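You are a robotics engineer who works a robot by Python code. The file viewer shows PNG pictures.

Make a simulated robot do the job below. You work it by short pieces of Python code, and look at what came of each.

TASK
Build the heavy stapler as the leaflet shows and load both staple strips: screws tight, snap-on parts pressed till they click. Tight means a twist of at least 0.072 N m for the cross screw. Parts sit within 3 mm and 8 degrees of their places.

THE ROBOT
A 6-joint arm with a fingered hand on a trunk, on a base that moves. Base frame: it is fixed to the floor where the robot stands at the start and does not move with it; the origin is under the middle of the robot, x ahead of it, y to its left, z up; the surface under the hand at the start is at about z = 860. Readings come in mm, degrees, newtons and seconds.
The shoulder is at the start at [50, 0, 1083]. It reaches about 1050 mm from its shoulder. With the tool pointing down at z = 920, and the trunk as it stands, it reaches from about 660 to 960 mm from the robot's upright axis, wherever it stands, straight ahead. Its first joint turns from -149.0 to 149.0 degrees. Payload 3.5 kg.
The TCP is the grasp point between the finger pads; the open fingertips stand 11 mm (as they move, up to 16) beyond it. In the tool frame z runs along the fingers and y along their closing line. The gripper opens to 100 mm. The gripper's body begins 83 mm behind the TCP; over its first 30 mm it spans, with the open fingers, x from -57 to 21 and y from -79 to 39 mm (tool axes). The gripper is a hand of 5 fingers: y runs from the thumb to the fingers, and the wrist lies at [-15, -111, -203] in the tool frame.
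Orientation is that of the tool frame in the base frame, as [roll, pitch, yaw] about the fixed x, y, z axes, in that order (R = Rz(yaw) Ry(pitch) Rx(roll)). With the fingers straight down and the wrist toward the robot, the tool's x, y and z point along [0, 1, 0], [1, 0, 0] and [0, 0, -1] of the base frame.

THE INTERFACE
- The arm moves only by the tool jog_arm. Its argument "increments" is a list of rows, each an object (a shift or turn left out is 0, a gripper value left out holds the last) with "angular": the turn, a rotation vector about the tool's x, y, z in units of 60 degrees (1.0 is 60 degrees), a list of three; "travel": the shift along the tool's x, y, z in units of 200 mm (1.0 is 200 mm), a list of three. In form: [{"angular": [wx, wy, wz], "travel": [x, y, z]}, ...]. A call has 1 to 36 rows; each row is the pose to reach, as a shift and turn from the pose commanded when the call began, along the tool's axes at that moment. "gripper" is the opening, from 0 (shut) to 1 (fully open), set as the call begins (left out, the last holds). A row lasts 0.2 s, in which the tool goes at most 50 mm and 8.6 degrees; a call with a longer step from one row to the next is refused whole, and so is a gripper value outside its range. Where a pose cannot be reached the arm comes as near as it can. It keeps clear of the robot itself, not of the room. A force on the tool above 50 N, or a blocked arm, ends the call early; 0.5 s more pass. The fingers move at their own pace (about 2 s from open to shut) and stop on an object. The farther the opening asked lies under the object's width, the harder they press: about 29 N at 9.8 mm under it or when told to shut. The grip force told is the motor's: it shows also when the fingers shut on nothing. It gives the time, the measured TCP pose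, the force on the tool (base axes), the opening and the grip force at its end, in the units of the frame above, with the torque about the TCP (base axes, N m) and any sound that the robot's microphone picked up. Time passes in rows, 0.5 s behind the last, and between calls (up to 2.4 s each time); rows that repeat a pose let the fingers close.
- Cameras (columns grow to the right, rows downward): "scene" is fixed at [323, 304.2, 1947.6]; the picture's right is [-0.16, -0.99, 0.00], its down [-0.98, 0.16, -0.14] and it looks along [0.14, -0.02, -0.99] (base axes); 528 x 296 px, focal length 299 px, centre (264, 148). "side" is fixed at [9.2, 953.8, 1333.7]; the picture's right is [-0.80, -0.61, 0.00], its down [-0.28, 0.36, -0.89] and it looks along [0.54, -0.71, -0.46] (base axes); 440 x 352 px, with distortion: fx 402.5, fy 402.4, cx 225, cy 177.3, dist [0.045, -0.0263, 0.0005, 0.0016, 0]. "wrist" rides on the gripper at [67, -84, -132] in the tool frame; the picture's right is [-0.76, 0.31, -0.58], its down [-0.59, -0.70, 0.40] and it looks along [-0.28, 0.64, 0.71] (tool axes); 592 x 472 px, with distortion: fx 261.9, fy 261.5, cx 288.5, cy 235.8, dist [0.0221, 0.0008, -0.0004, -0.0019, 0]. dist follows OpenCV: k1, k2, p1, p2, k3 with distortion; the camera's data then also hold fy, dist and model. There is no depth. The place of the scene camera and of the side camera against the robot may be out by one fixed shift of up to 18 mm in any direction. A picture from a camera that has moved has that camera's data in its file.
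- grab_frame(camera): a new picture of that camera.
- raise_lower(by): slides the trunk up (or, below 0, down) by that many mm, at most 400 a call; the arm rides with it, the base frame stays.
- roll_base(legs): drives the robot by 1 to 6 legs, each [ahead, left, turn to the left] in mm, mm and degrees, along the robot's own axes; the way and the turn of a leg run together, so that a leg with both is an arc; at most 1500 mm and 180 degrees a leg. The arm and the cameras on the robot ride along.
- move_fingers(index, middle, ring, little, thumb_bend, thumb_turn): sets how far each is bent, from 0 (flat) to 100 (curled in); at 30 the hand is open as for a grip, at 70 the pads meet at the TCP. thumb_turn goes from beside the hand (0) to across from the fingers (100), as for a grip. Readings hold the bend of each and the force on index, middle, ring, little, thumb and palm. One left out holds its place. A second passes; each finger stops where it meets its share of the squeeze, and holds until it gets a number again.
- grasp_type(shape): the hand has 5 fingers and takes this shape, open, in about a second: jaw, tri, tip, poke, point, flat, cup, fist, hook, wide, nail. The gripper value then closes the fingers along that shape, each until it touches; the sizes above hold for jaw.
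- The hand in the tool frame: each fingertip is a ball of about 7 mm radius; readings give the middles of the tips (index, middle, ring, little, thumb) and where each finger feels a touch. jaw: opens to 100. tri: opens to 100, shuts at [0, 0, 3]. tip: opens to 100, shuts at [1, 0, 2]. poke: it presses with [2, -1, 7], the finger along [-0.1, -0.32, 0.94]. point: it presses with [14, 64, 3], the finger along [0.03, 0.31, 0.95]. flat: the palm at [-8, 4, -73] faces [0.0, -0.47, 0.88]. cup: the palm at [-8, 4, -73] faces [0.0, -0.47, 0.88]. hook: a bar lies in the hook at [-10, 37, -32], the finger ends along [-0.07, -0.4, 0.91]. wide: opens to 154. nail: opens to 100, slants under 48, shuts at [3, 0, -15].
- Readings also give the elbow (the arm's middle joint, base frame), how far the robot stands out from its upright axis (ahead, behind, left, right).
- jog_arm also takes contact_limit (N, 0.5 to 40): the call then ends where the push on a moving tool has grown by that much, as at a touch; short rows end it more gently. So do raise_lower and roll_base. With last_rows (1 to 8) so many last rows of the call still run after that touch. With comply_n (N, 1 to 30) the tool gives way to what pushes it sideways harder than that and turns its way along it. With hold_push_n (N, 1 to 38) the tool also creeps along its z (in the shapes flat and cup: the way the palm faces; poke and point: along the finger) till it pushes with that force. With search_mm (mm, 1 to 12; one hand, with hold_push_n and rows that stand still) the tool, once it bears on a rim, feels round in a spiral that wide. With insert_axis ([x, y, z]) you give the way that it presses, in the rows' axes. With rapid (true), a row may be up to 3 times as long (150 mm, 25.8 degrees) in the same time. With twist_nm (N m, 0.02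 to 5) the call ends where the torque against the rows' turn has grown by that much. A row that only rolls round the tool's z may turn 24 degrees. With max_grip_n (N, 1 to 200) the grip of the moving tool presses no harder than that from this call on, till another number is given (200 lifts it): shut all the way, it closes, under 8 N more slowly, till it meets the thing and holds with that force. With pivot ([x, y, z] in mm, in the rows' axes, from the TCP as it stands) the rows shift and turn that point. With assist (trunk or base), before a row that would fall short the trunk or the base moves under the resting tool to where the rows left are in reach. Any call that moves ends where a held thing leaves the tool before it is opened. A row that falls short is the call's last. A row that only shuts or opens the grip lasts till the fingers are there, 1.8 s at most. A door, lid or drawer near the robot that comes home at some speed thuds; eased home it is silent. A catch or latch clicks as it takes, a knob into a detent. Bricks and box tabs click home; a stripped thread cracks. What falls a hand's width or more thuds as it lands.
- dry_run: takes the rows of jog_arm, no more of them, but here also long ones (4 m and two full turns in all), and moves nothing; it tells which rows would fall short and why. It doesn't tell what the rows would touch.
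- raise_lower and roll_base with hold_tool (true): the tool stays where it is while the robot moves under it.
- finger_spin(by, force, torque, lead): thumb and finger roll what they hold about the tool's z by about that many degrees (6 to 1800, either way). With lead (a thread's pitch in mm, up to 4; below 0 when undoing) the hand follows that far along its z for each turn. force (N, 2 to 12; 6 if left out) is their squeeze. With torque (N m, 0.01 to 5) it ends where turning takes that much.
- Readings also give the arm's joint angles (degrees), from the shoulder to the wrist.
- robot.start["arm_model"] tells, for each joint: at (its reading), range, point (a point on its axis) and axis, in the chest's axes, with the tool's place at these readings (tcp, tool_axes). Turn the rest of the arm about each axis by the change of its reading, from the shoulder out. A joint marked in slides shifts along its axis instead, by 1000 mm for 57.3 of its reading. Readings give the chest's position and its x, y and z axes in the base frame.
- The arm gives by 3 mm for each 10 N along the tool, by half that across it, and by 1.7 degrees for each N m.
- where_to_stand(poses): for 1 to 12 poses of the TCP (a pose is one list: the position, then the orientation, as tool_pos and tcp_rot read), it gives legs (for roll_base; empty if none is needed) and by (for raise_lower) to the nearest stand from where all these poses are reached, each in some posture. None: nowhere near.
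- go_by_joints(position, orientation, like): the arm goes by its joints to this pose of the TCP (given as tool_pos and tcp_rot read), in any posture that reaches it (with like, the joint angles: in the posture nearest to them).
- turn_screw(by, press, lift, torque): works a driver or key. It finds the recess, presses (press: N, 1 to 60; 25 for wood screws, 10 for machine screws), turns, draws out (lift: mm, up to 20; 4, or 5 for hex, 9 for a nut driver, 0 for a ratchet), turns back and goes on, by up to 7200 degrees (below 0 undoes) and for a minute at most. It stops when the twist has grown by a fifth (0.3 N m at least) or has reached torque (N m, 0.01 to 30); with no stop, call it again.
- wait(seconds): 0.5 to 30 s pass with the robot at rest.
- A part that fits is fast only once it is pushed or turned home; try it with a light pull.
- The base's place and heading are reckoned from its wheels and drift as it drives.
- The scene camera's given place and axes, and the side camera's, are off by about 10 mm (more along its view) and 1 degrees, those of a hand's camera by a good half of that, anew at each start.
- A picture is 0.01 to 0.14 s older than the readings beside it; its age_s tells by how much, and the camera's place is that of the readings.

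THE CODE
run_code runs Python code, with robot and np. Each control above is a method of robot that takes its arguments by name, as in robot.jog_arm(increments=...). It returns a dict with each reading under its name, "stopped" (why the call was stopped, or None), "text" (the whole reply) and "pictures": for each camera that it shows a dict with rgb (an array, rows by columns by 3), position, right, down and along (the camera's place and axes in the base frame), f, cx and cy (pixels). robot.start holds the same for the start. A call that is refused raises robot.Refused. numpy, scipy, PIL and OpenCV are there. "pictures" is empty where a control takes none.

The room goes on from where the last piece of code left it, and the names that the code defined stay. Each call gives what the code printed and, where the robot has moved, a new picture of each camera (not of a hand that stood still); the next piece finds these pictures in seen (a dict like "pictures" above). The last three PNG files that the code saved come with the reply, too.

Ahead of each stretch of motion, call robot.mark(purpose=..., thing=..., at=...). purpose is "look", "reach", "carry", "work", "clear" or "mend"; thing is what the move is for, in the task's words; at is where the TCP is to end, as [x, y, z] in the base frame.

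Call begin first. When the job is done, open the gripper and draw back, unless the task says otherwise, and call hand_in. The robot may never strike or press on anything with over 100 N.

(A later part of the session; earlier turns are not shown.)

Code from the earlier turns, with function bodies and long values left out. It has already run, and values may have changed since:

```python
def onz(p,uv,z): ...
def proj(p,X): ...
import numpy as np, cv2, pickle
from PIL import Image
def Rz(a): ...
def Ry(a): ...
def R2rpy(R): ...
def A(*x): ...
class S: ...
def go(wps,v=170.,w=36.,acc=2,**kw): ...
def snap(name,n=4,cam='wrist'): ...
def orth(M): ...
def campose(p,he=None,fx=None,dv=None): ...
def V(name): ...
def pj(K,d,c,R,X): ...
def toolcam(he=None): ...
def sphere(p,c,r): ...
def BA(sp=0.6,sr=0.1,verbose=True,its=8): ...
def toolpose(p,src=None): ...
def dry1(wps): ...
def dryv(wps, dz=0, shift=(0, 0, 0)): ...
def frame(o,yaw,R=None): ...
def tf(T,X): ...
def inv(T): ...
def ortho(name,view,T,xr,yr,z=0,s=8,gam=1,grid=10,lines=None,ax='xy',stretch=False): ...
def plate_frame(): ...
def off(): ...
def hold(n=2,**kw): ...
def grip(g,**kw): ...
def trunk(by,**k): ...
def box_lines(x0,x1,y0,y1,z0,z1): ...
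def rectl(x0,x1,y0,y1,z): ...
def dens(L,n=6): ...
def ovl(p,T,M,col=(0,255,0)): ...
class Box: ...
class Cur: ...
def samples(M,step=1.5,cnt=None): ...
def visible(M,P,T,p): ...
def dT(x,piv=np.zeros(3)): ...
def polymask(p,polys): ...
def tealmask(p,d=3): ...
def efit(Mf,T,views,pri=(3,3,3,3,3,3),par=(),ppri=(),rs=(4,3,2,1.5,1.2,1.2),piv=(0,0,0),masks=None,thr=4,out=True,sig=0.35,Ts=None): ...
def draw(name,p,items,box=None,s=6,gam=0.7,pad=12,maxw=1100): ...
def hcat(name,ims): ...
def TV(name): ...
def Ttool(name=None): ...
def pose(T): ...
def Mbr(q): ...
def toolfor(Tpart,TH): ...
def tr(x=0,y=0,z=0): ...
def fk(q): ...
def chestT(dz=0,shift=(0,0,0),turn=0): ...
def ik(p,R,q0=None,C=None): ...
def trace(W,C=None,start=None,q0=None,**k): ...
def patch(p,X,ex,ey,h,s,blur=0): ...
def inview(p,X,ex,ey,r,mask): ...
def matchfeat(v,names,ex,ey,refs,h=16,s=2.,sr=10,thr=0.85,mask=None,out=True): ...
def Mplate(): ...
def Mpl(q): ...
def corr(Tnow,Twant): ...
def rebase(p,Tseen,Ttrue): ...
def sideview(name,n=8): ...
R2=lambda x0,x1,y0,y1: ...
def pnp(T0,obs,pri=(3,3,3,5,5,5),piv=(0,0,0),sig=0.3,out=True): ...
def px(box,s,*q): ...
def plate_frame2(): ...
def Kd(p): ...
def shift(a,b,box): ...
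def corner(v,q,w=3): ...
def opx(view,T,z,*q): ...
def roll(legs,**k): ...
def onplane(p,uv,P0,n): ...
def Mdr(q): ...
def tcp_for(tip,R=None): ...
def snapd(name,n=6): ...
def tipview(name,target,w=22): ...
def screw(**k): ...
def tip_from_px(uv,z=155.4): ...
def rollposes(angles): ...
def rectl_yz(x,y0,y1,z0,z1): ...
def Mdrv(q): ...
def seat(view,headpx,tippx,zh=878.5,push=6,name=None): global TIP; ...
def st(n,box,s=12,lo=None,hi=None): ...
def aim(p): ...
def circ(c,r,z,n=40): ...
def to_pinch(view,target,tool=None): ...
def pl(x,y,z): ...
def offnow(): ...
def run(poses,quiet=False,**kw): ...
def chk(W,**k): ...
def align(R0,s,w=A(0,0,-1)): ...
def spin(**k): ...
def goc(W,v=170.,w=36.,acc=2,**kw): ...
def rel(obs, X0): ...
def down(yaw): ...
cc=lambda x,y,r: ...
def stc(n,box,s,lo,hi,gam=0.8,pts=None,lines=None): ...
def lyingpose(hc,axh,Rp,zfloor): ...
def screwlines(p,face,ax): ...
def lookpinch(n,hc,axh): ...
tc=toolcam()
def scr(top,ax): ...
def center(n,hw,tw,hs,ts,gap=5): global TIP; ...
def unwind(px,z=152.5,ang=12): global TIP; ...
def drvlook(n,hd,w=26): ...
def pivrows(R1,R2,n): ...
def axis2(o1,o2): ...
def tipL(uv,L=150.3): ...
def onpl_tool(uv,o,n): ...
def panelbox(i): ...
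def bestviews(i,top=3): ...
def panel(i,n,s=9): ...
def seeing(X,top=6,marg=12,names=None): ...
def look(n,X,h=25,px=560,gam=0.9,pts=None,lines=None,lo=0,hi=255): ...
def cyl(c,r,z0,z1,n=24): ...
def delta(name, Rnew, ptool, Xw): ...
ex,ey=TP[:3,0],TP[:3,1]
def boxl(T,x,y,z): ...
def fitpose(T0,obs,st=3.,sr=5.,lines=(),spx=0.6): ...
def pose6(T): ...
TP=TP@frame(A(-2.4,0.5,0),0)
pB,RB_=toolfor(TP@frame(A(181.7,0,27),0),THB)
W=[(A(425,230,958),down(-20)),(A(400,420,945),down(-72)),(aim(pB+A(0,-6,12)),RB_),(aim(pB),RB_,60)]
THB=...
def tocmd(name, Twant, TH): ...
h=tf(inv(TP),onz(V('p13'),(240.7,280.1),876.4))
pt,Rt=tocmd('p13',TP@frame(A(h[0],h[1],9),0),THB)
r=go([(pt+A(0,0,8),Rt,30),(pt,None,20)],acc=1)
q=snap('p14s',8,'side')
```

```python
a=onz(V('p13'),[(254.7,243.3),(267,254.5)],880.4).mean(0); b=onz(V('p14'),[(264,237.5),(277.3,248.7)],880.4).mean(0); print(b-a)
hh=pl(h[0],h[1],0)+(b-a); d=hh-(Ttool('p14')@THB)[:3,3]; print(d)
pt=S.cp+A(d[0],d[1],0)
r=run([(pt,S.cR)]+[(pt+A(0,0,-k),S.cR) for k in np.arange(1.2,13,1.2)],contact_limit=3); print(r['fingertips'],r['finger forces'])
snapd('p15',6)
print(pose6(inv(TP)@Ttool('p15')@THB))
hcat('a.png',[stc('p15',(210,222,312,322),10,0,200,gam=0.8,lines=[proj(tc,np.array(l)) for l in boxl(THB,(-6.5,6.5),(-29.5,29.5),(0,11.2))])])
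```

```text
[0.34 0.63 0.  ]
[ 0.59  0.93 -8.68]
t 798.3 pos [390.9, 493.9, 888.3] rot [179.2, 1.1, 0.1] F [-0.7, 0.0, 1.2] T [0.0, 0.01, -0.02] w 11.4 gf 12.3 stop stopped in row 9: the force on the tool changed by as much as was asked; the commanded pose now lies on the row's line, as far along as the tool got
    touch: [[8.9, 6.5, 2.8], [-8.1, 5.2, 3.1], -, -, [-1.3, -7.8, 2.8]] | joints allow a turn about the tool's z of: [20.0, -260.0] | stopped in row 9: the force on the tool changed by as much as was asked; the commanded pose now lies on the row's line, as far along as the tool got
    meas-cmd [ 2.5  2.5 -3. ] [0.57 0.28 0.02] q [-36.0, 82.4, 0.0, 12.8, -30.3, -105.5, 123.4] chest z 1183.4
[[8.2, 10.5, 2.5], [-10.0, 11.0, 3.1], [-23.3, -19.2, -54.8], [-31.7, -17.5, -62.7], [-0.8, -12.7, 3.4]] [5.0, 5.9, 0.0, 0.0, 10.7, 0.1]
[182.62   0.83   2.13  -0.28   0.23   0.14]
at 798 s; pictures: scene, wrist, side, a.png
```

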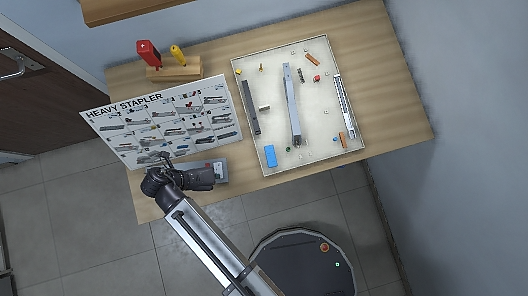

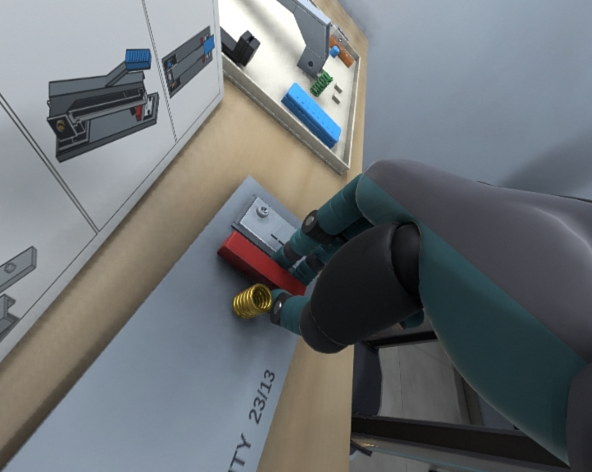

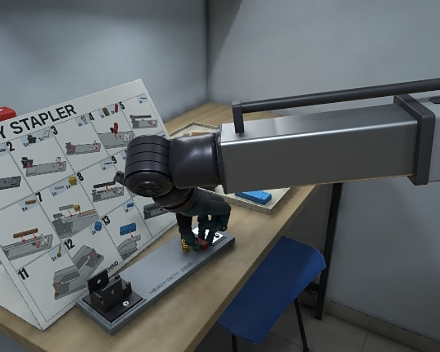

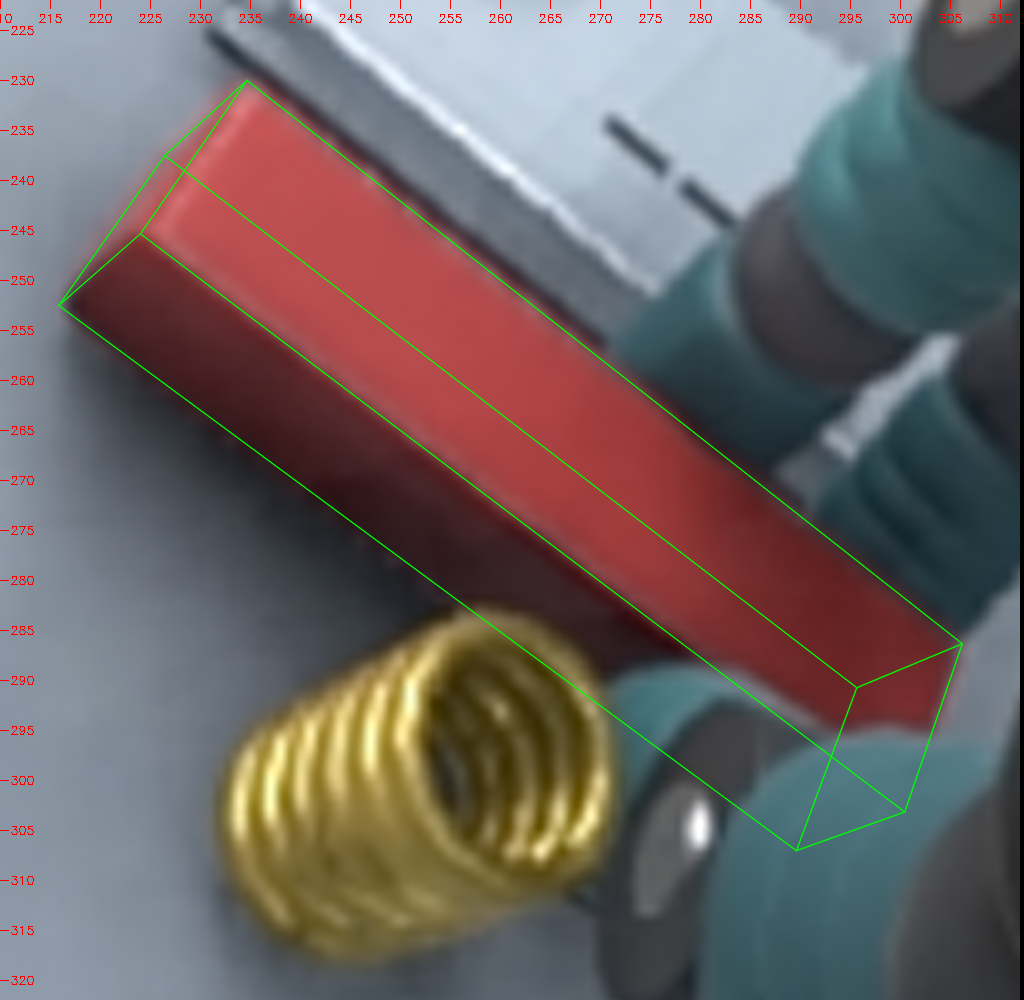

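```python
robot.mark(purpose='work',thing='red paper stop bar',at=[406,522,897])
r=run([(S.cp,S.cR)],gripper=0.18); print(r['fingertips'],r['finger forces'])
Rp=S.cR@Ry(-2); top=pl(182.6,0.8,11.2)
pt=delta('p15',Rp,A(0,29.3,10.3),top+A(0,0,7))
r=go([(S.cp+A(0,0,18),None,50),(S.cp+A(0,14,24),Rp,70),(A(pt[0],pt[1],S.cp[2]+24),Rp,70),(pt,Rp,40)],acc=1,gripper=0.45); print(r['fingertips'])
snapd('p16',6)
print(tf(inv(TP)@Ttool('p16'),np.array(r['fingertips'])))
hcat('a.png',[look('p16',pl(182,0,8),45,px=900,lines=boxl(TP@frame(A(182.6,0.8,0),0),(-6.5,6.5),(-29.5,29.5),(0,11.2)))])
```

```text
t 799.8 pos [390.9, 494.1, 888.6] rot [179.2, 1.1, 0.1] F [0.7, -0.1, 2.8] T [-0.05, -0.04, 0.01] w 18.7 gf 0.1 stop None
    mean force: [0.12, 0.04, 1.78] | touch: [[10.9, 18.3, 9.7], -, -, -, -] | joints allow a turn about the tool's z of: [20.0, -260.0]
    meas-cmd [ 2.5  2.7 -2.7] [0.57 0.28 0.02] q [-36.0, 82.4, 0.0, 12.8, -30.3, -105.5, 123.3] chest z 1183.4
[[8.0, 14.9, 2.9], [-9.8, 12.9, 4.1], [-23.3, -19.2, -54.8], [-31.7, -17.5, -62.7], [-1.2, -16.8, 2.9]] [2.5, 0.1, 0.0, 0.0, 0.3, 0.1]
t 801.6 pos [407.5, 523.0, 904.5] rot [178.7, 2.9, 0.1] F [0.3, 0.1, -0.1] T [0.0, -0.01, -0.02] w 43.6 gf 0.1 stop None
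    joints allow a turn about the tool's z of: [10.0, -250.0]
    meas-cmd [ 2.89  2.41 -2.84] [0.07 0.08 0.08] q [-37.0, 84.0, 0.0, 14.7, -29.7, -108.6, 122.5] chest z 1183.4
[[9.3, 29.0, 3.0], [-8.6, 29.9, 4.5], [-23.8, -17.3, -41.1], [-33.0, -15.8, -49.0], [-0.3, -29.5, 3.2]]
[[182.05  10.62  25.43]
 [183.58  -7.29  24.87]
 [135.8  -21.8   70.09]
 [137.41 -30.53  78.48]
 [123.93  -1.    24.37]]
at 802 s; pictures: scene, wrist, side, a.png
```

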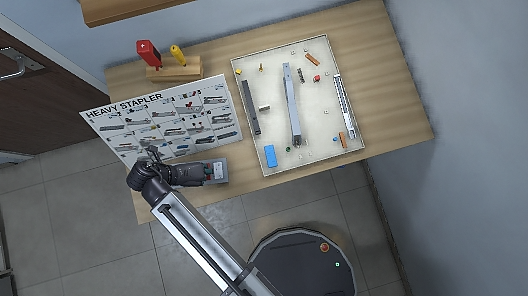

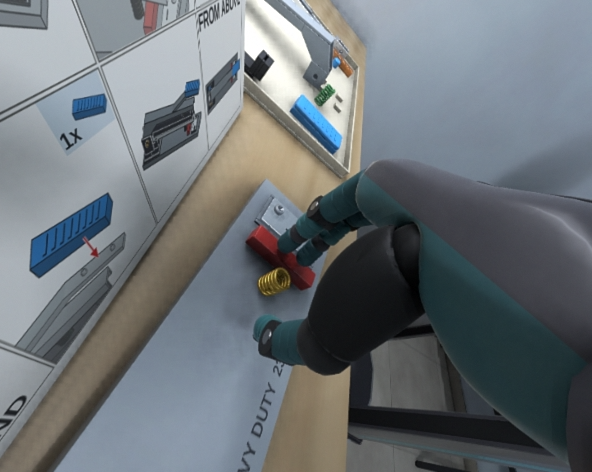

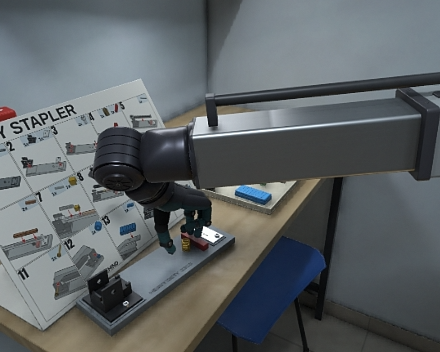

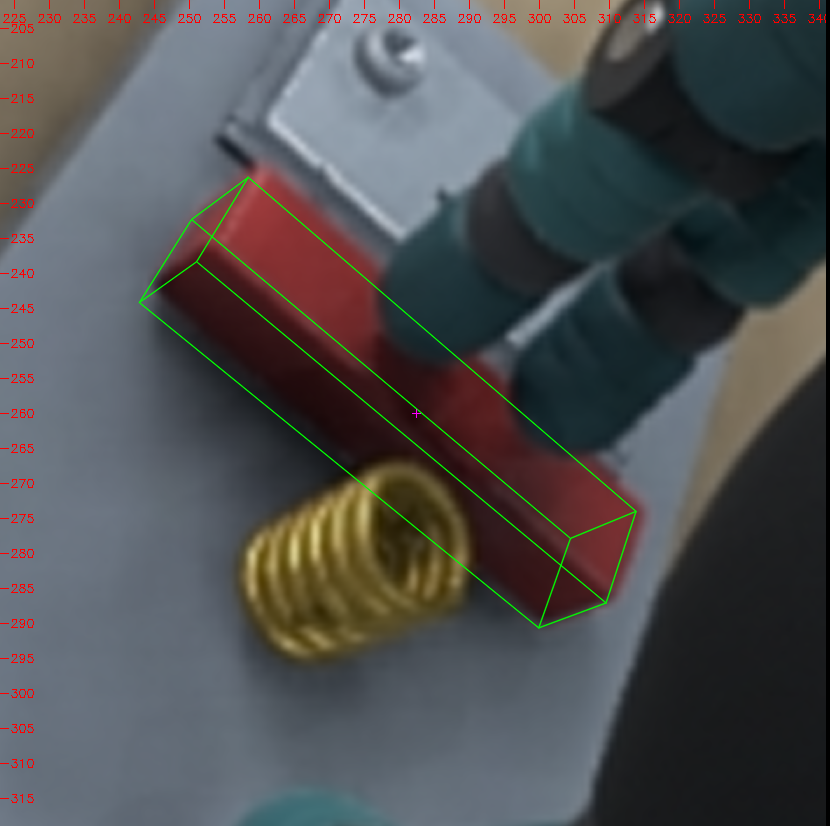

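```python
pt=S.cp-1.2*ey+0.4*ex
r=run([(pt+A(0,0,-k),S.cR) for k in (2.5,4.5,6,7.5,9,10.5,12,13.5,15)],contact_limit=15); print(r['fingertips'],r['finger forces'])
snapd('p17',6)
print(tf(inv(TP)@Ttool('p17'),np.array(r['fingertips'])))
hcat('a.png',[look('p17',pl(182,0,8),45,px=900,lines=boxl(TP@frame(A(182.6,0.8,0),0),(-6.5,6.5),(-29.5,29.5),(0,11.2)))])
```

```text
t 803.8 pos [406.8, 522.4, 899.5] rot [178.1, 3.0, -0.1] F [0.4, 0.4, 3.6] T [-0.19, 0.02, -0.03] w 43.1 gf 0.0 stop stopped in row 9: the force on the tool changed by as much as was asked; the commanded pose now lies on the row's line, as far along as the tool got
    touch: [-, [-3.7, 31.4, 11.6], -, -, -] | joints allow a turn about the tool's z of: [10.0, -250.0] | heard: snap | stopped in row 9: the force on the tool changed by as much as was asked; the commanded pose now lies on the row's line, as far along as the tool got
    meas-cmd [ 2.5  2.5 -3. ] [-0.53  0.18 -0.09] q [-37.1, 83.5, 0.0, 14.8, -30.0, -108.7, 122.7] chest z 1183.3
[[9.3, 29.0, 3.0], [-9.2, 28.8, 4.0], [-23.8, -17.3, -41.1], [-33.0, -15.8, -49.0], [-0.3, -29.5, 3.2]] [0.3, 4.2, 0.0, 0.1, 0.0, 0.0]
[[182.8   10.34  20.62]
 [183.22  -8.18  20.6 ]
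 [136.1  -21.94  64.9 ]
 [137.62 -30.66  73.32]
 [124.68  -1.2   19.04]]
at 804 s; pictures: scene, wrist, side, a.png
```

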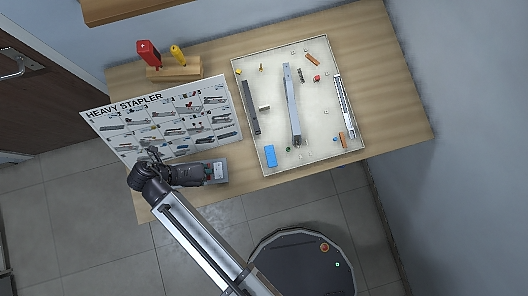

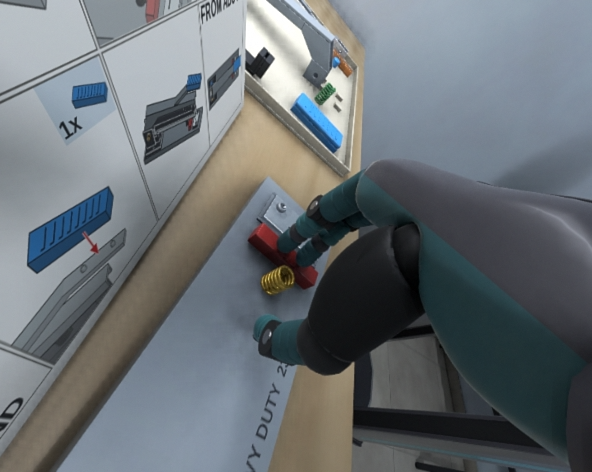

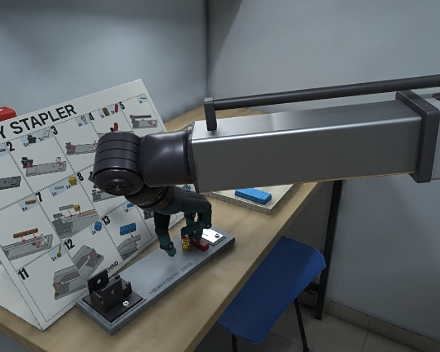

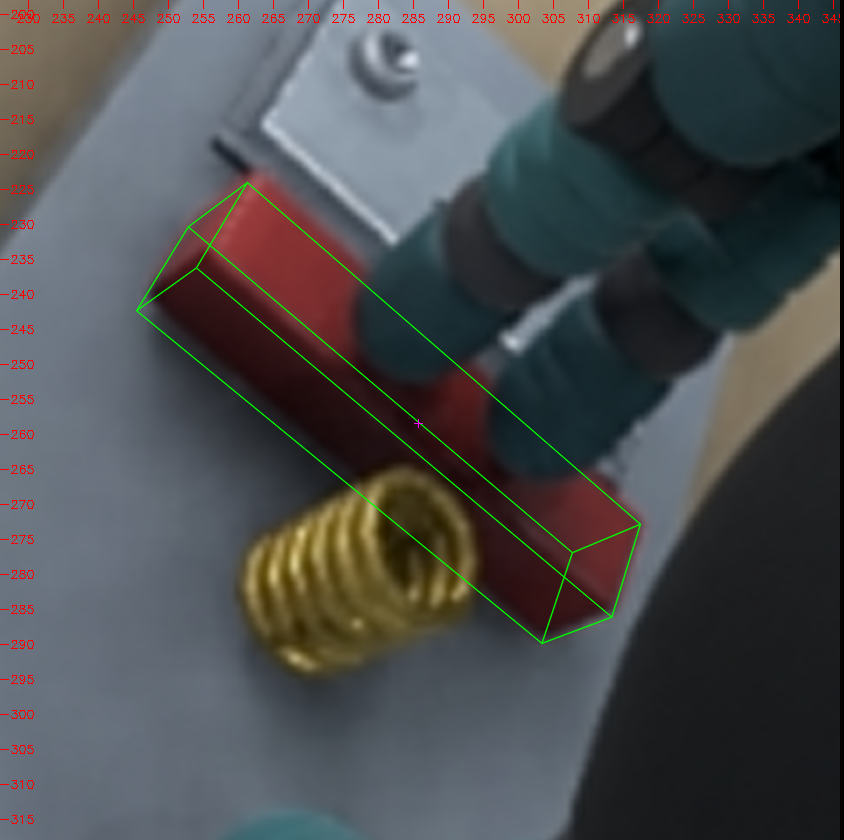

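```python
robot.mark(purpose='clear',thing='red paper stop bar',at=[407,540,935])
TP=TP@frame(A(0.6,0.4,0),0); ex,ey=TP[:3,0],TP[:3,1]; OFF=A(2.7,2.4,-2.8)
Rp=down(0); FP=A(0.3,29.4,3.7)
r=go([(S.cp+A(0,0,22),None,60),(S.cp+A(-2,14,40),down(-82),110)],acc=1)
robot.mark(purpose='mend',thing='base plate',at=(pl(-12,-3,34)-Rp@FP).tolist())
W=[(aim(pl(70,-10,74))-down(-40)@FP,down(-40)),(aim(pl(-12,-3,72))-Rp@FP,Rp),(aim(pl(-12,-3,58))-Rp@FP,Rp,60)]
trace(W,q0=np.array(S.last['joint angles']),w=42)
r=goc(W,v=150,w=42)
snapd('p18',8); q=snap('p18s',8,'side'); q['fixed']='side'
BRK=lambda T:boxl(T,(-29.75,3.7),(15.7,18.7),(3.2,46.8))+boxl(T,(-29.75,3.7),(-18.7,-15.7),(3.2,46.8))
hcat('a.png',[look('p18',pl(-8,0,25),55,px=900,gam=0.6,lines=BRK(TP)),look('p18s',pl(182,0,8),45,px=600,lines=boxl(TP@frame(A(181.7,0,0),0),(-6.5,6.5),(-29.5,29.5),(0,11.2))[:2])])
```

```text
t 805.3 pos [403.8, 536.6, 939.0] rot [-179.8, 0.2, 7.9] F [0.4, -0.2, -0.3] T [-0.01, 0.02, -0.01] w 44.4 gf 0.0 stop None
    joints allow a turn about the tool's z of: [20.0, -250.0]
    meas-cmd [ 1.5  2.7 -3.5] [ 0.17  0.23 -0.1 ] q [-38.6, 86.7, 0.0, 13.5, -32.1, -105.2, 117.3] chest z 1183.4
n 13 min [ -46.8   86.6    0.     9.8  -37.  -104.4   54.5] max [-39.2  88.    0.   13.1 -29.3 -62.4 115.5] end [-46.4  86.6   0.    9.8 -29.4 -62.4  54.7] bad []
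t 808.4 pos [380.5, 687.5, 936.5] rot [-179.7, -0.3, 89.9] F [-0.4, 0.1, 0.0] T [0.02, 0.03, 0.01] w 44.4 gf 0.1 stop None
    joints allow a turn about the tool's z of: [90.0, -150.0]
    meas-cmd [ 2.88  2.37 -4.37] [ 0.3  0.3 -0.1] q [-46.2, 86.4, 0.0, 10.1, -28.9, -62.1, 54.8] chest z 1183.4
at 808 s; pictures: scene, wrist, side, a.png
```

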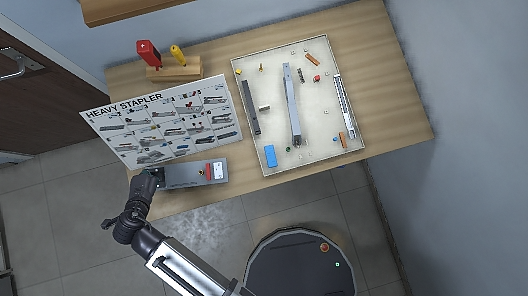

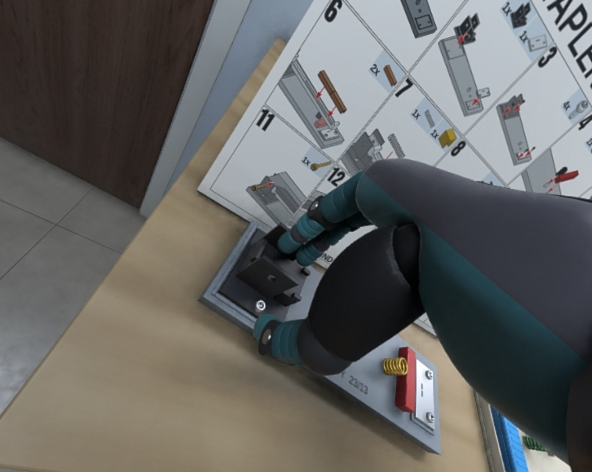

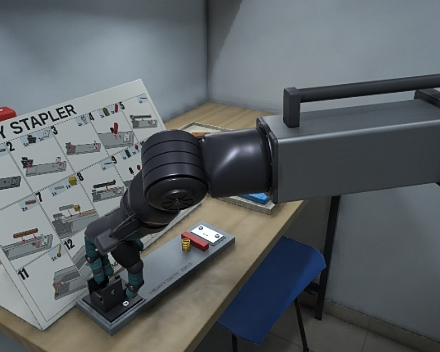

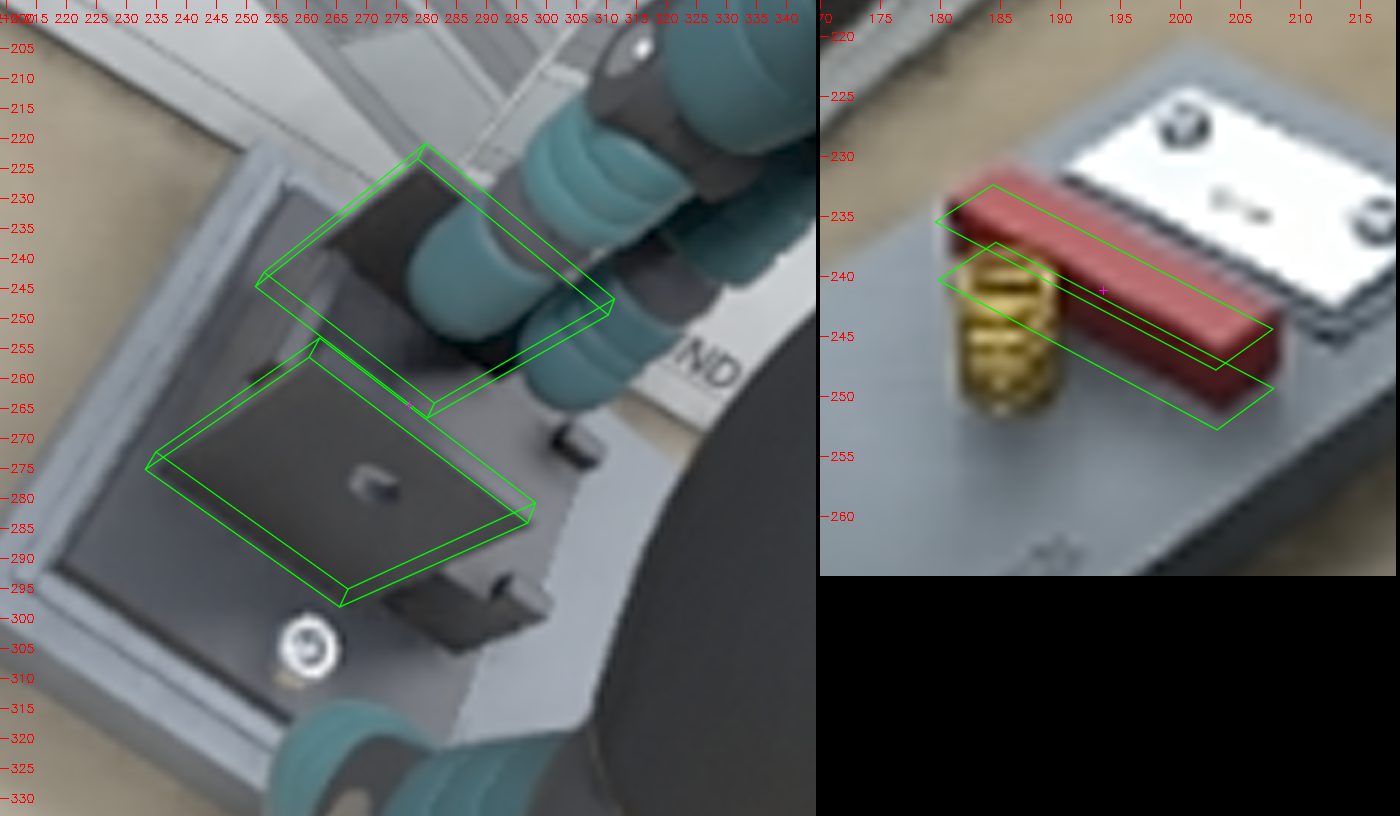

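```python
p0=S.cp+A(0,0,-21)+1.0*ex
piv=pl(232,0,0); Rr_=lambda a:Rz(a)
def arc(a,extra=0): 
    f=p0+Rp@FP-ey*7.5; f2=piv+Rz(a)@(f-piv); f2[2]=f[2]; return f2-Rz(a*0.8)@Rp@FP+extra,Rz(a*0.8)@Rp
r=go([(p0,None,45),(p0-ey*6,None,25)],acc=1,contact_limit=8)
r=run([arc(a) for a in np.arange(0.8,9.7,0.8)],contact_limit=20); print(r['fingertips'],r['finger forces'])
r=go([(S.cp+A(6,0,4),None,30),(S.cp+A(7,0,34),None,70),(S.cp+A(7,-45,50),None,110)],acc=1)
snapd('p19',8); q=snap('p19s',8,'side'); q['fixed']='side'
ortho('a.png','p19',TP,(-70,260),(-110,90),z=0,s=5,gam=0.8)
```

```text
t 809.9 pos [374.2, 687.6, 916.5] rot [-179.8, -0.4, 89.8] F [0.2, 0.9, -0.2] T [-0.03, -0.02, 0.0] w 44.5 gf 0.0 stop None
    touch: [[9.8, 22.9, 4.0], -, -, -, -] | joints allow a turn about the tool's z of: [90.0, -160.0]
    meas-cmd [ 2.61  3.27 -3.37] [ 0.4  0.2 -0.2] q [-46.6, 84.5, 0.0, 9.9, -29.8, -60.6, 56.3] chest z 1183.4
t 812.7 pos [335.3, 680.3, 916.3] rot [179.8, 0.0, 97.5] F [5.9, 0.9, -0.4] T [0.01, 0.0, 0.03] w 44.7 gf 0.0 stop None
    touch: [[8.0, 24.5, 4.6], [-7.8, 24.3, 3.9], -, -, -] | joints allow a turn about the tool's z of: [100.0, -170.0]
    meas-cmd [ 4.94  4.29 -3.57] [ 0.03 -0.2  -0.18] q [-47.8, 84.1, 0.0, 7.6, -27.5, -57.2, 49.9] chest z 1183.4
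[[8.4, 29.7, 4.0], [-8.1, 29.7, 4.1], [-23.8, -17.3, -41.1], [-33.0, -15.8, -49.0], [-0.3, -29.5, 3.2]] [3.6, 2.6, 0.1, 0.0, 0.0, 0.0]
t 814.5 pos [340.8, 634.0, 965.3] rot [179.9, -0.1, 97.5] F [-0.1, 0.0, -0.4] T [0.04, -0.02, 0.01] w 44.6 gf 0.0 stop None
    joints allow a turn about the tool's z of: [90.0, -160.0]
    meas-cmd [ 3.44  2.99 -4.57] [ 0.11 -0.09 -0.18] q [-44.3, 88.7, 0.0, 5.8, -24.5, -59.8, 43.9] chest z 1183.4
at 814 s; pictures: scene, wrist, side, a.png
```

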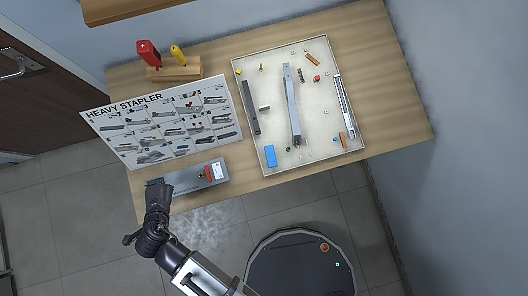

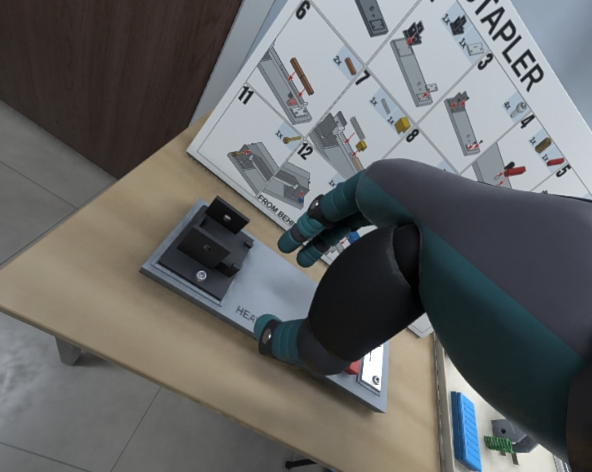

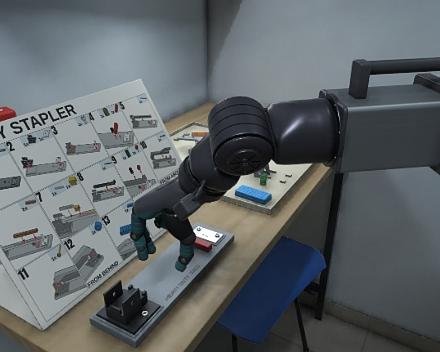

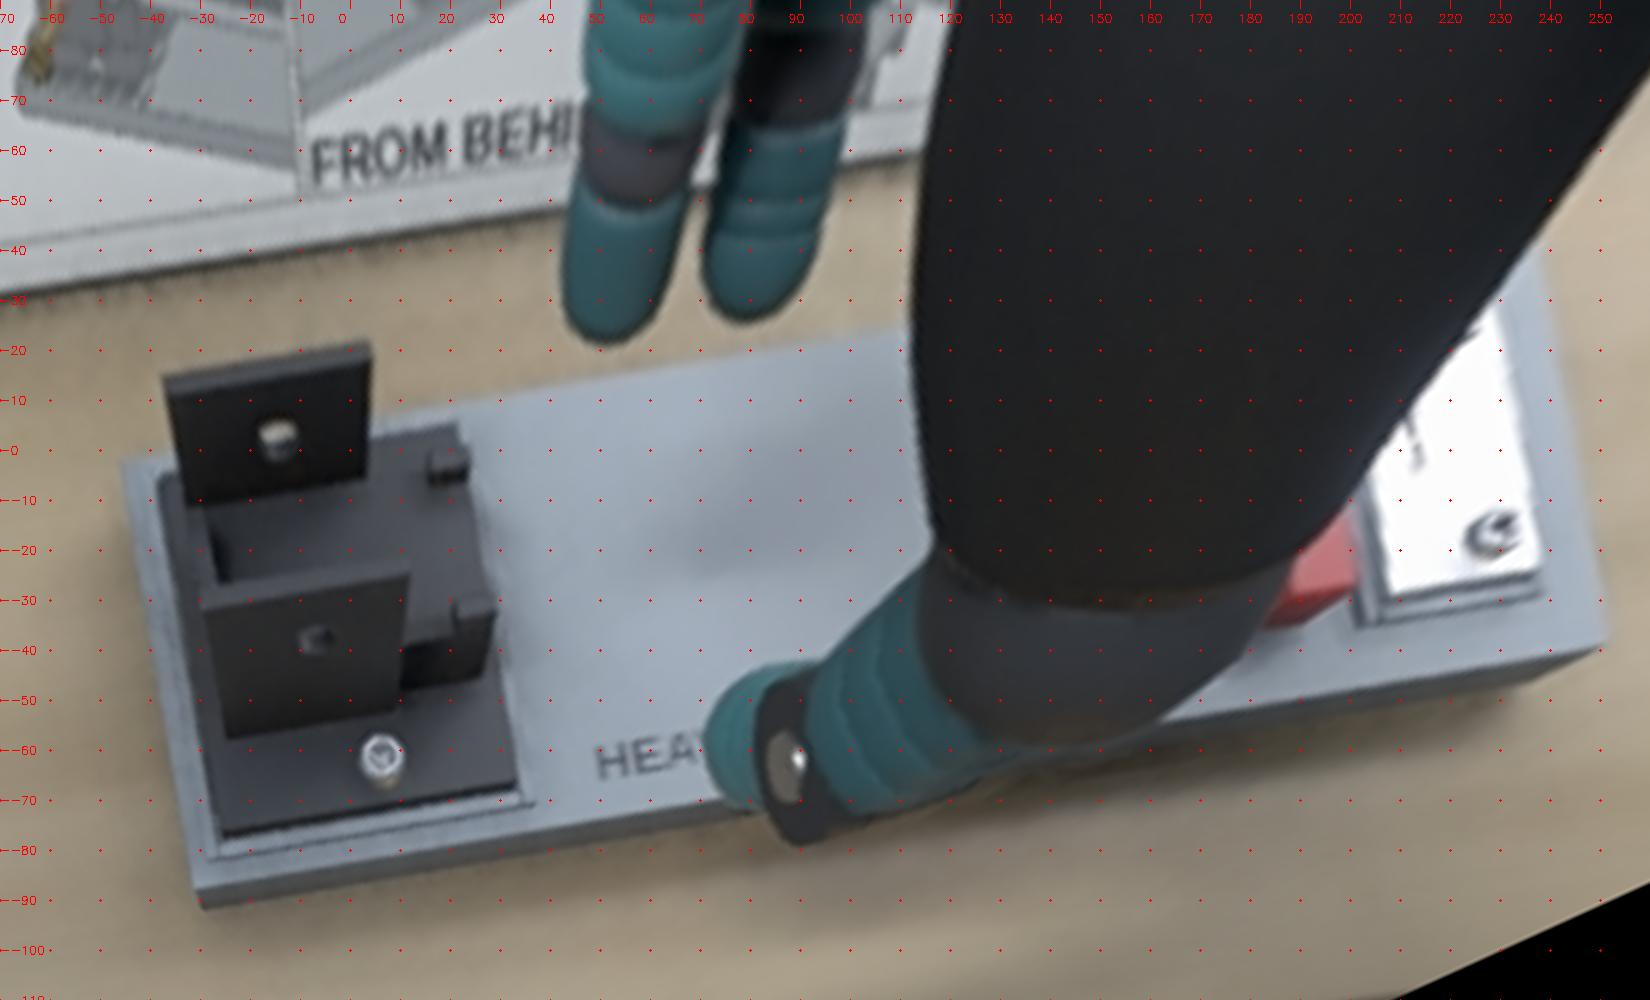

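```python
TP=TP@frame(A(1.5,-38.1,0),10.0); ex,ey=TP[:3,0],TP[:3,1]; print(pose6(TP))
for X in (A(690,-30,876),A(570,-38,872),A(460,-44,876)): print(seeing(X,10))
a=seeing(A(690,-30,876),10); b=seeing(A(460,-44,876),10)
hcat('a.png',[look(n,A(680,-30,876),40,px=520) for _,n,_ in a[:3]]); hcat('b.png',[look(n,A(470,-44,876),45,px=520) for _,n,_ in b[:3]])
```

```text
[375.39 675.69 876.37   0.     0.   -81.89]
[(186, 'n10', [-0.41, -0.78, -0.47]), (188, 'n6', [-0.41, -0.78, -0.48]), (188, 'n9', [-0.41, -0.77, -0.48]), (189, 'n7', [-0.41, -0.78, -0.48]), (189, 'n8', [-0.41, -0.78, -0.48]), (195, 't1', [0.22, -0.16, -0.96]), (283, 't2', [0.44, -0.57, -0.69]), (284, 'b4', [0.35, -0.85, -0.4]), (284, 'b5', [0.35, -0.85, -0.4]), (287, 'e13', [-0.16, -0.63, -0.76])]
[(382, 'f2', [-0.46, -0.57, -0.68]), (385, 'e14', [-0.56, -0.55, -0.62]), (385, 'f1', [-0.56, -0.55, -0.62]), (385, 's1_down', [-0.56, -0.55, -0.62]), (395, 's1_up', [-0.55, -0.54, -0.64]), (451, 'a7', [0.18, -0.96, -0.23]), (456, 'a6', [0.18, -0.96, -0.23]), (472, 'a5', [0.17, -0.95, -0.28]), (490, 'o7', [0.35, -0.83, -0.44]), (523, 'o6', [0.34, -0.83, -0.45])]
[(233, 'p10', [0.46, -0.76, -0.45]), (235, 'p11', [0.46, -0.76, -0.46]), (260, 'p9', [0.45, -0.7, -0.56]), (279, 'p12', [0.4, -0.7, -0.59]), (385, 'e14', [-0.69, -0.49, -0.53]), (385, 'f1', [-0.69, -0.49, -0.53]), (385, 's1_down', [-0.69, -0.49, -0.53]), (395, 's1_up', [-0.68, -0.49, -0.55]), (429, 'o13', [0.24, -0.85, -0.47]), (451, 'o6', [0.19, -0.87, -0.46])]
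at 814 s; pictures: a.png, b.png
```

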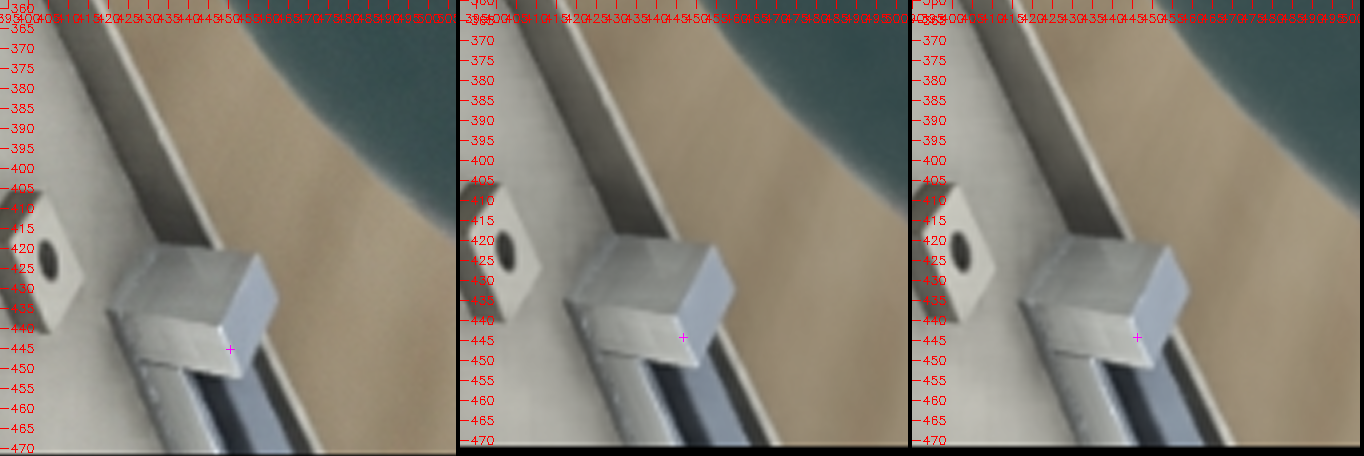

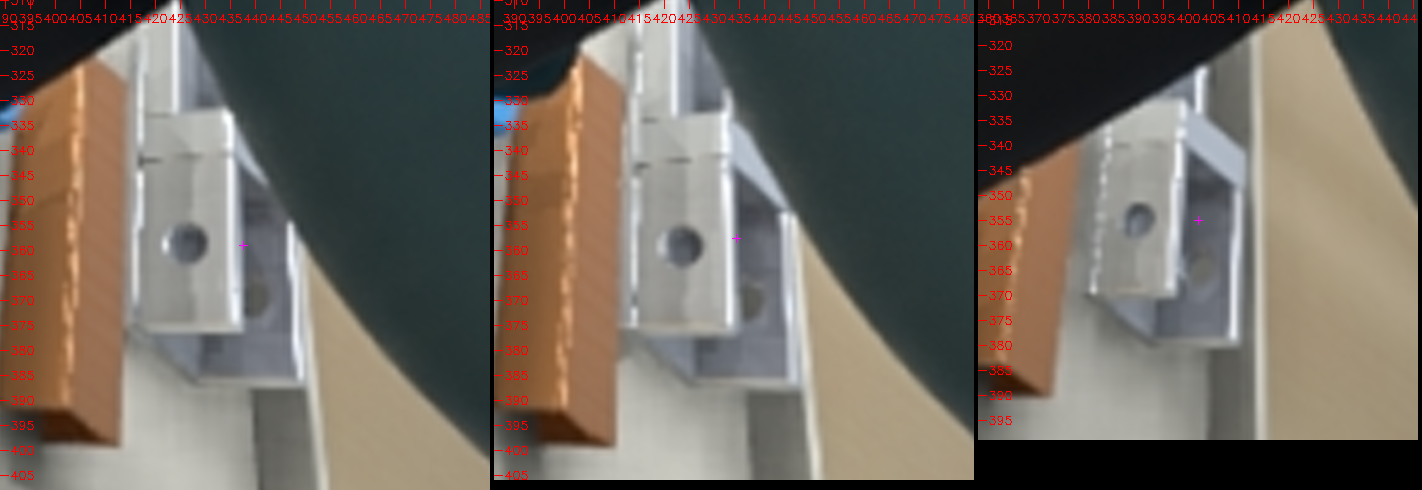

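```python
TM0=frame(A(460,-44,865.4),3.0)
ims=[ortho(None,n,TM0,(-30,250),(-35,35),z=z,s=6,gam=1.1) for n,z in (('t1',9),('f2',9),('e14',9),('o33c',9))]
Image.fromarray(np.vstack(ims)).save('a.png')
hcat('b.png',[stc('p10',(400,310,465,400),9,60,255,gam=1.3),stc('n10',(405,405,475,471),10,30,255,gam=1.1)])
```

```text
at 814 s; pictures: a.png, b.png
```

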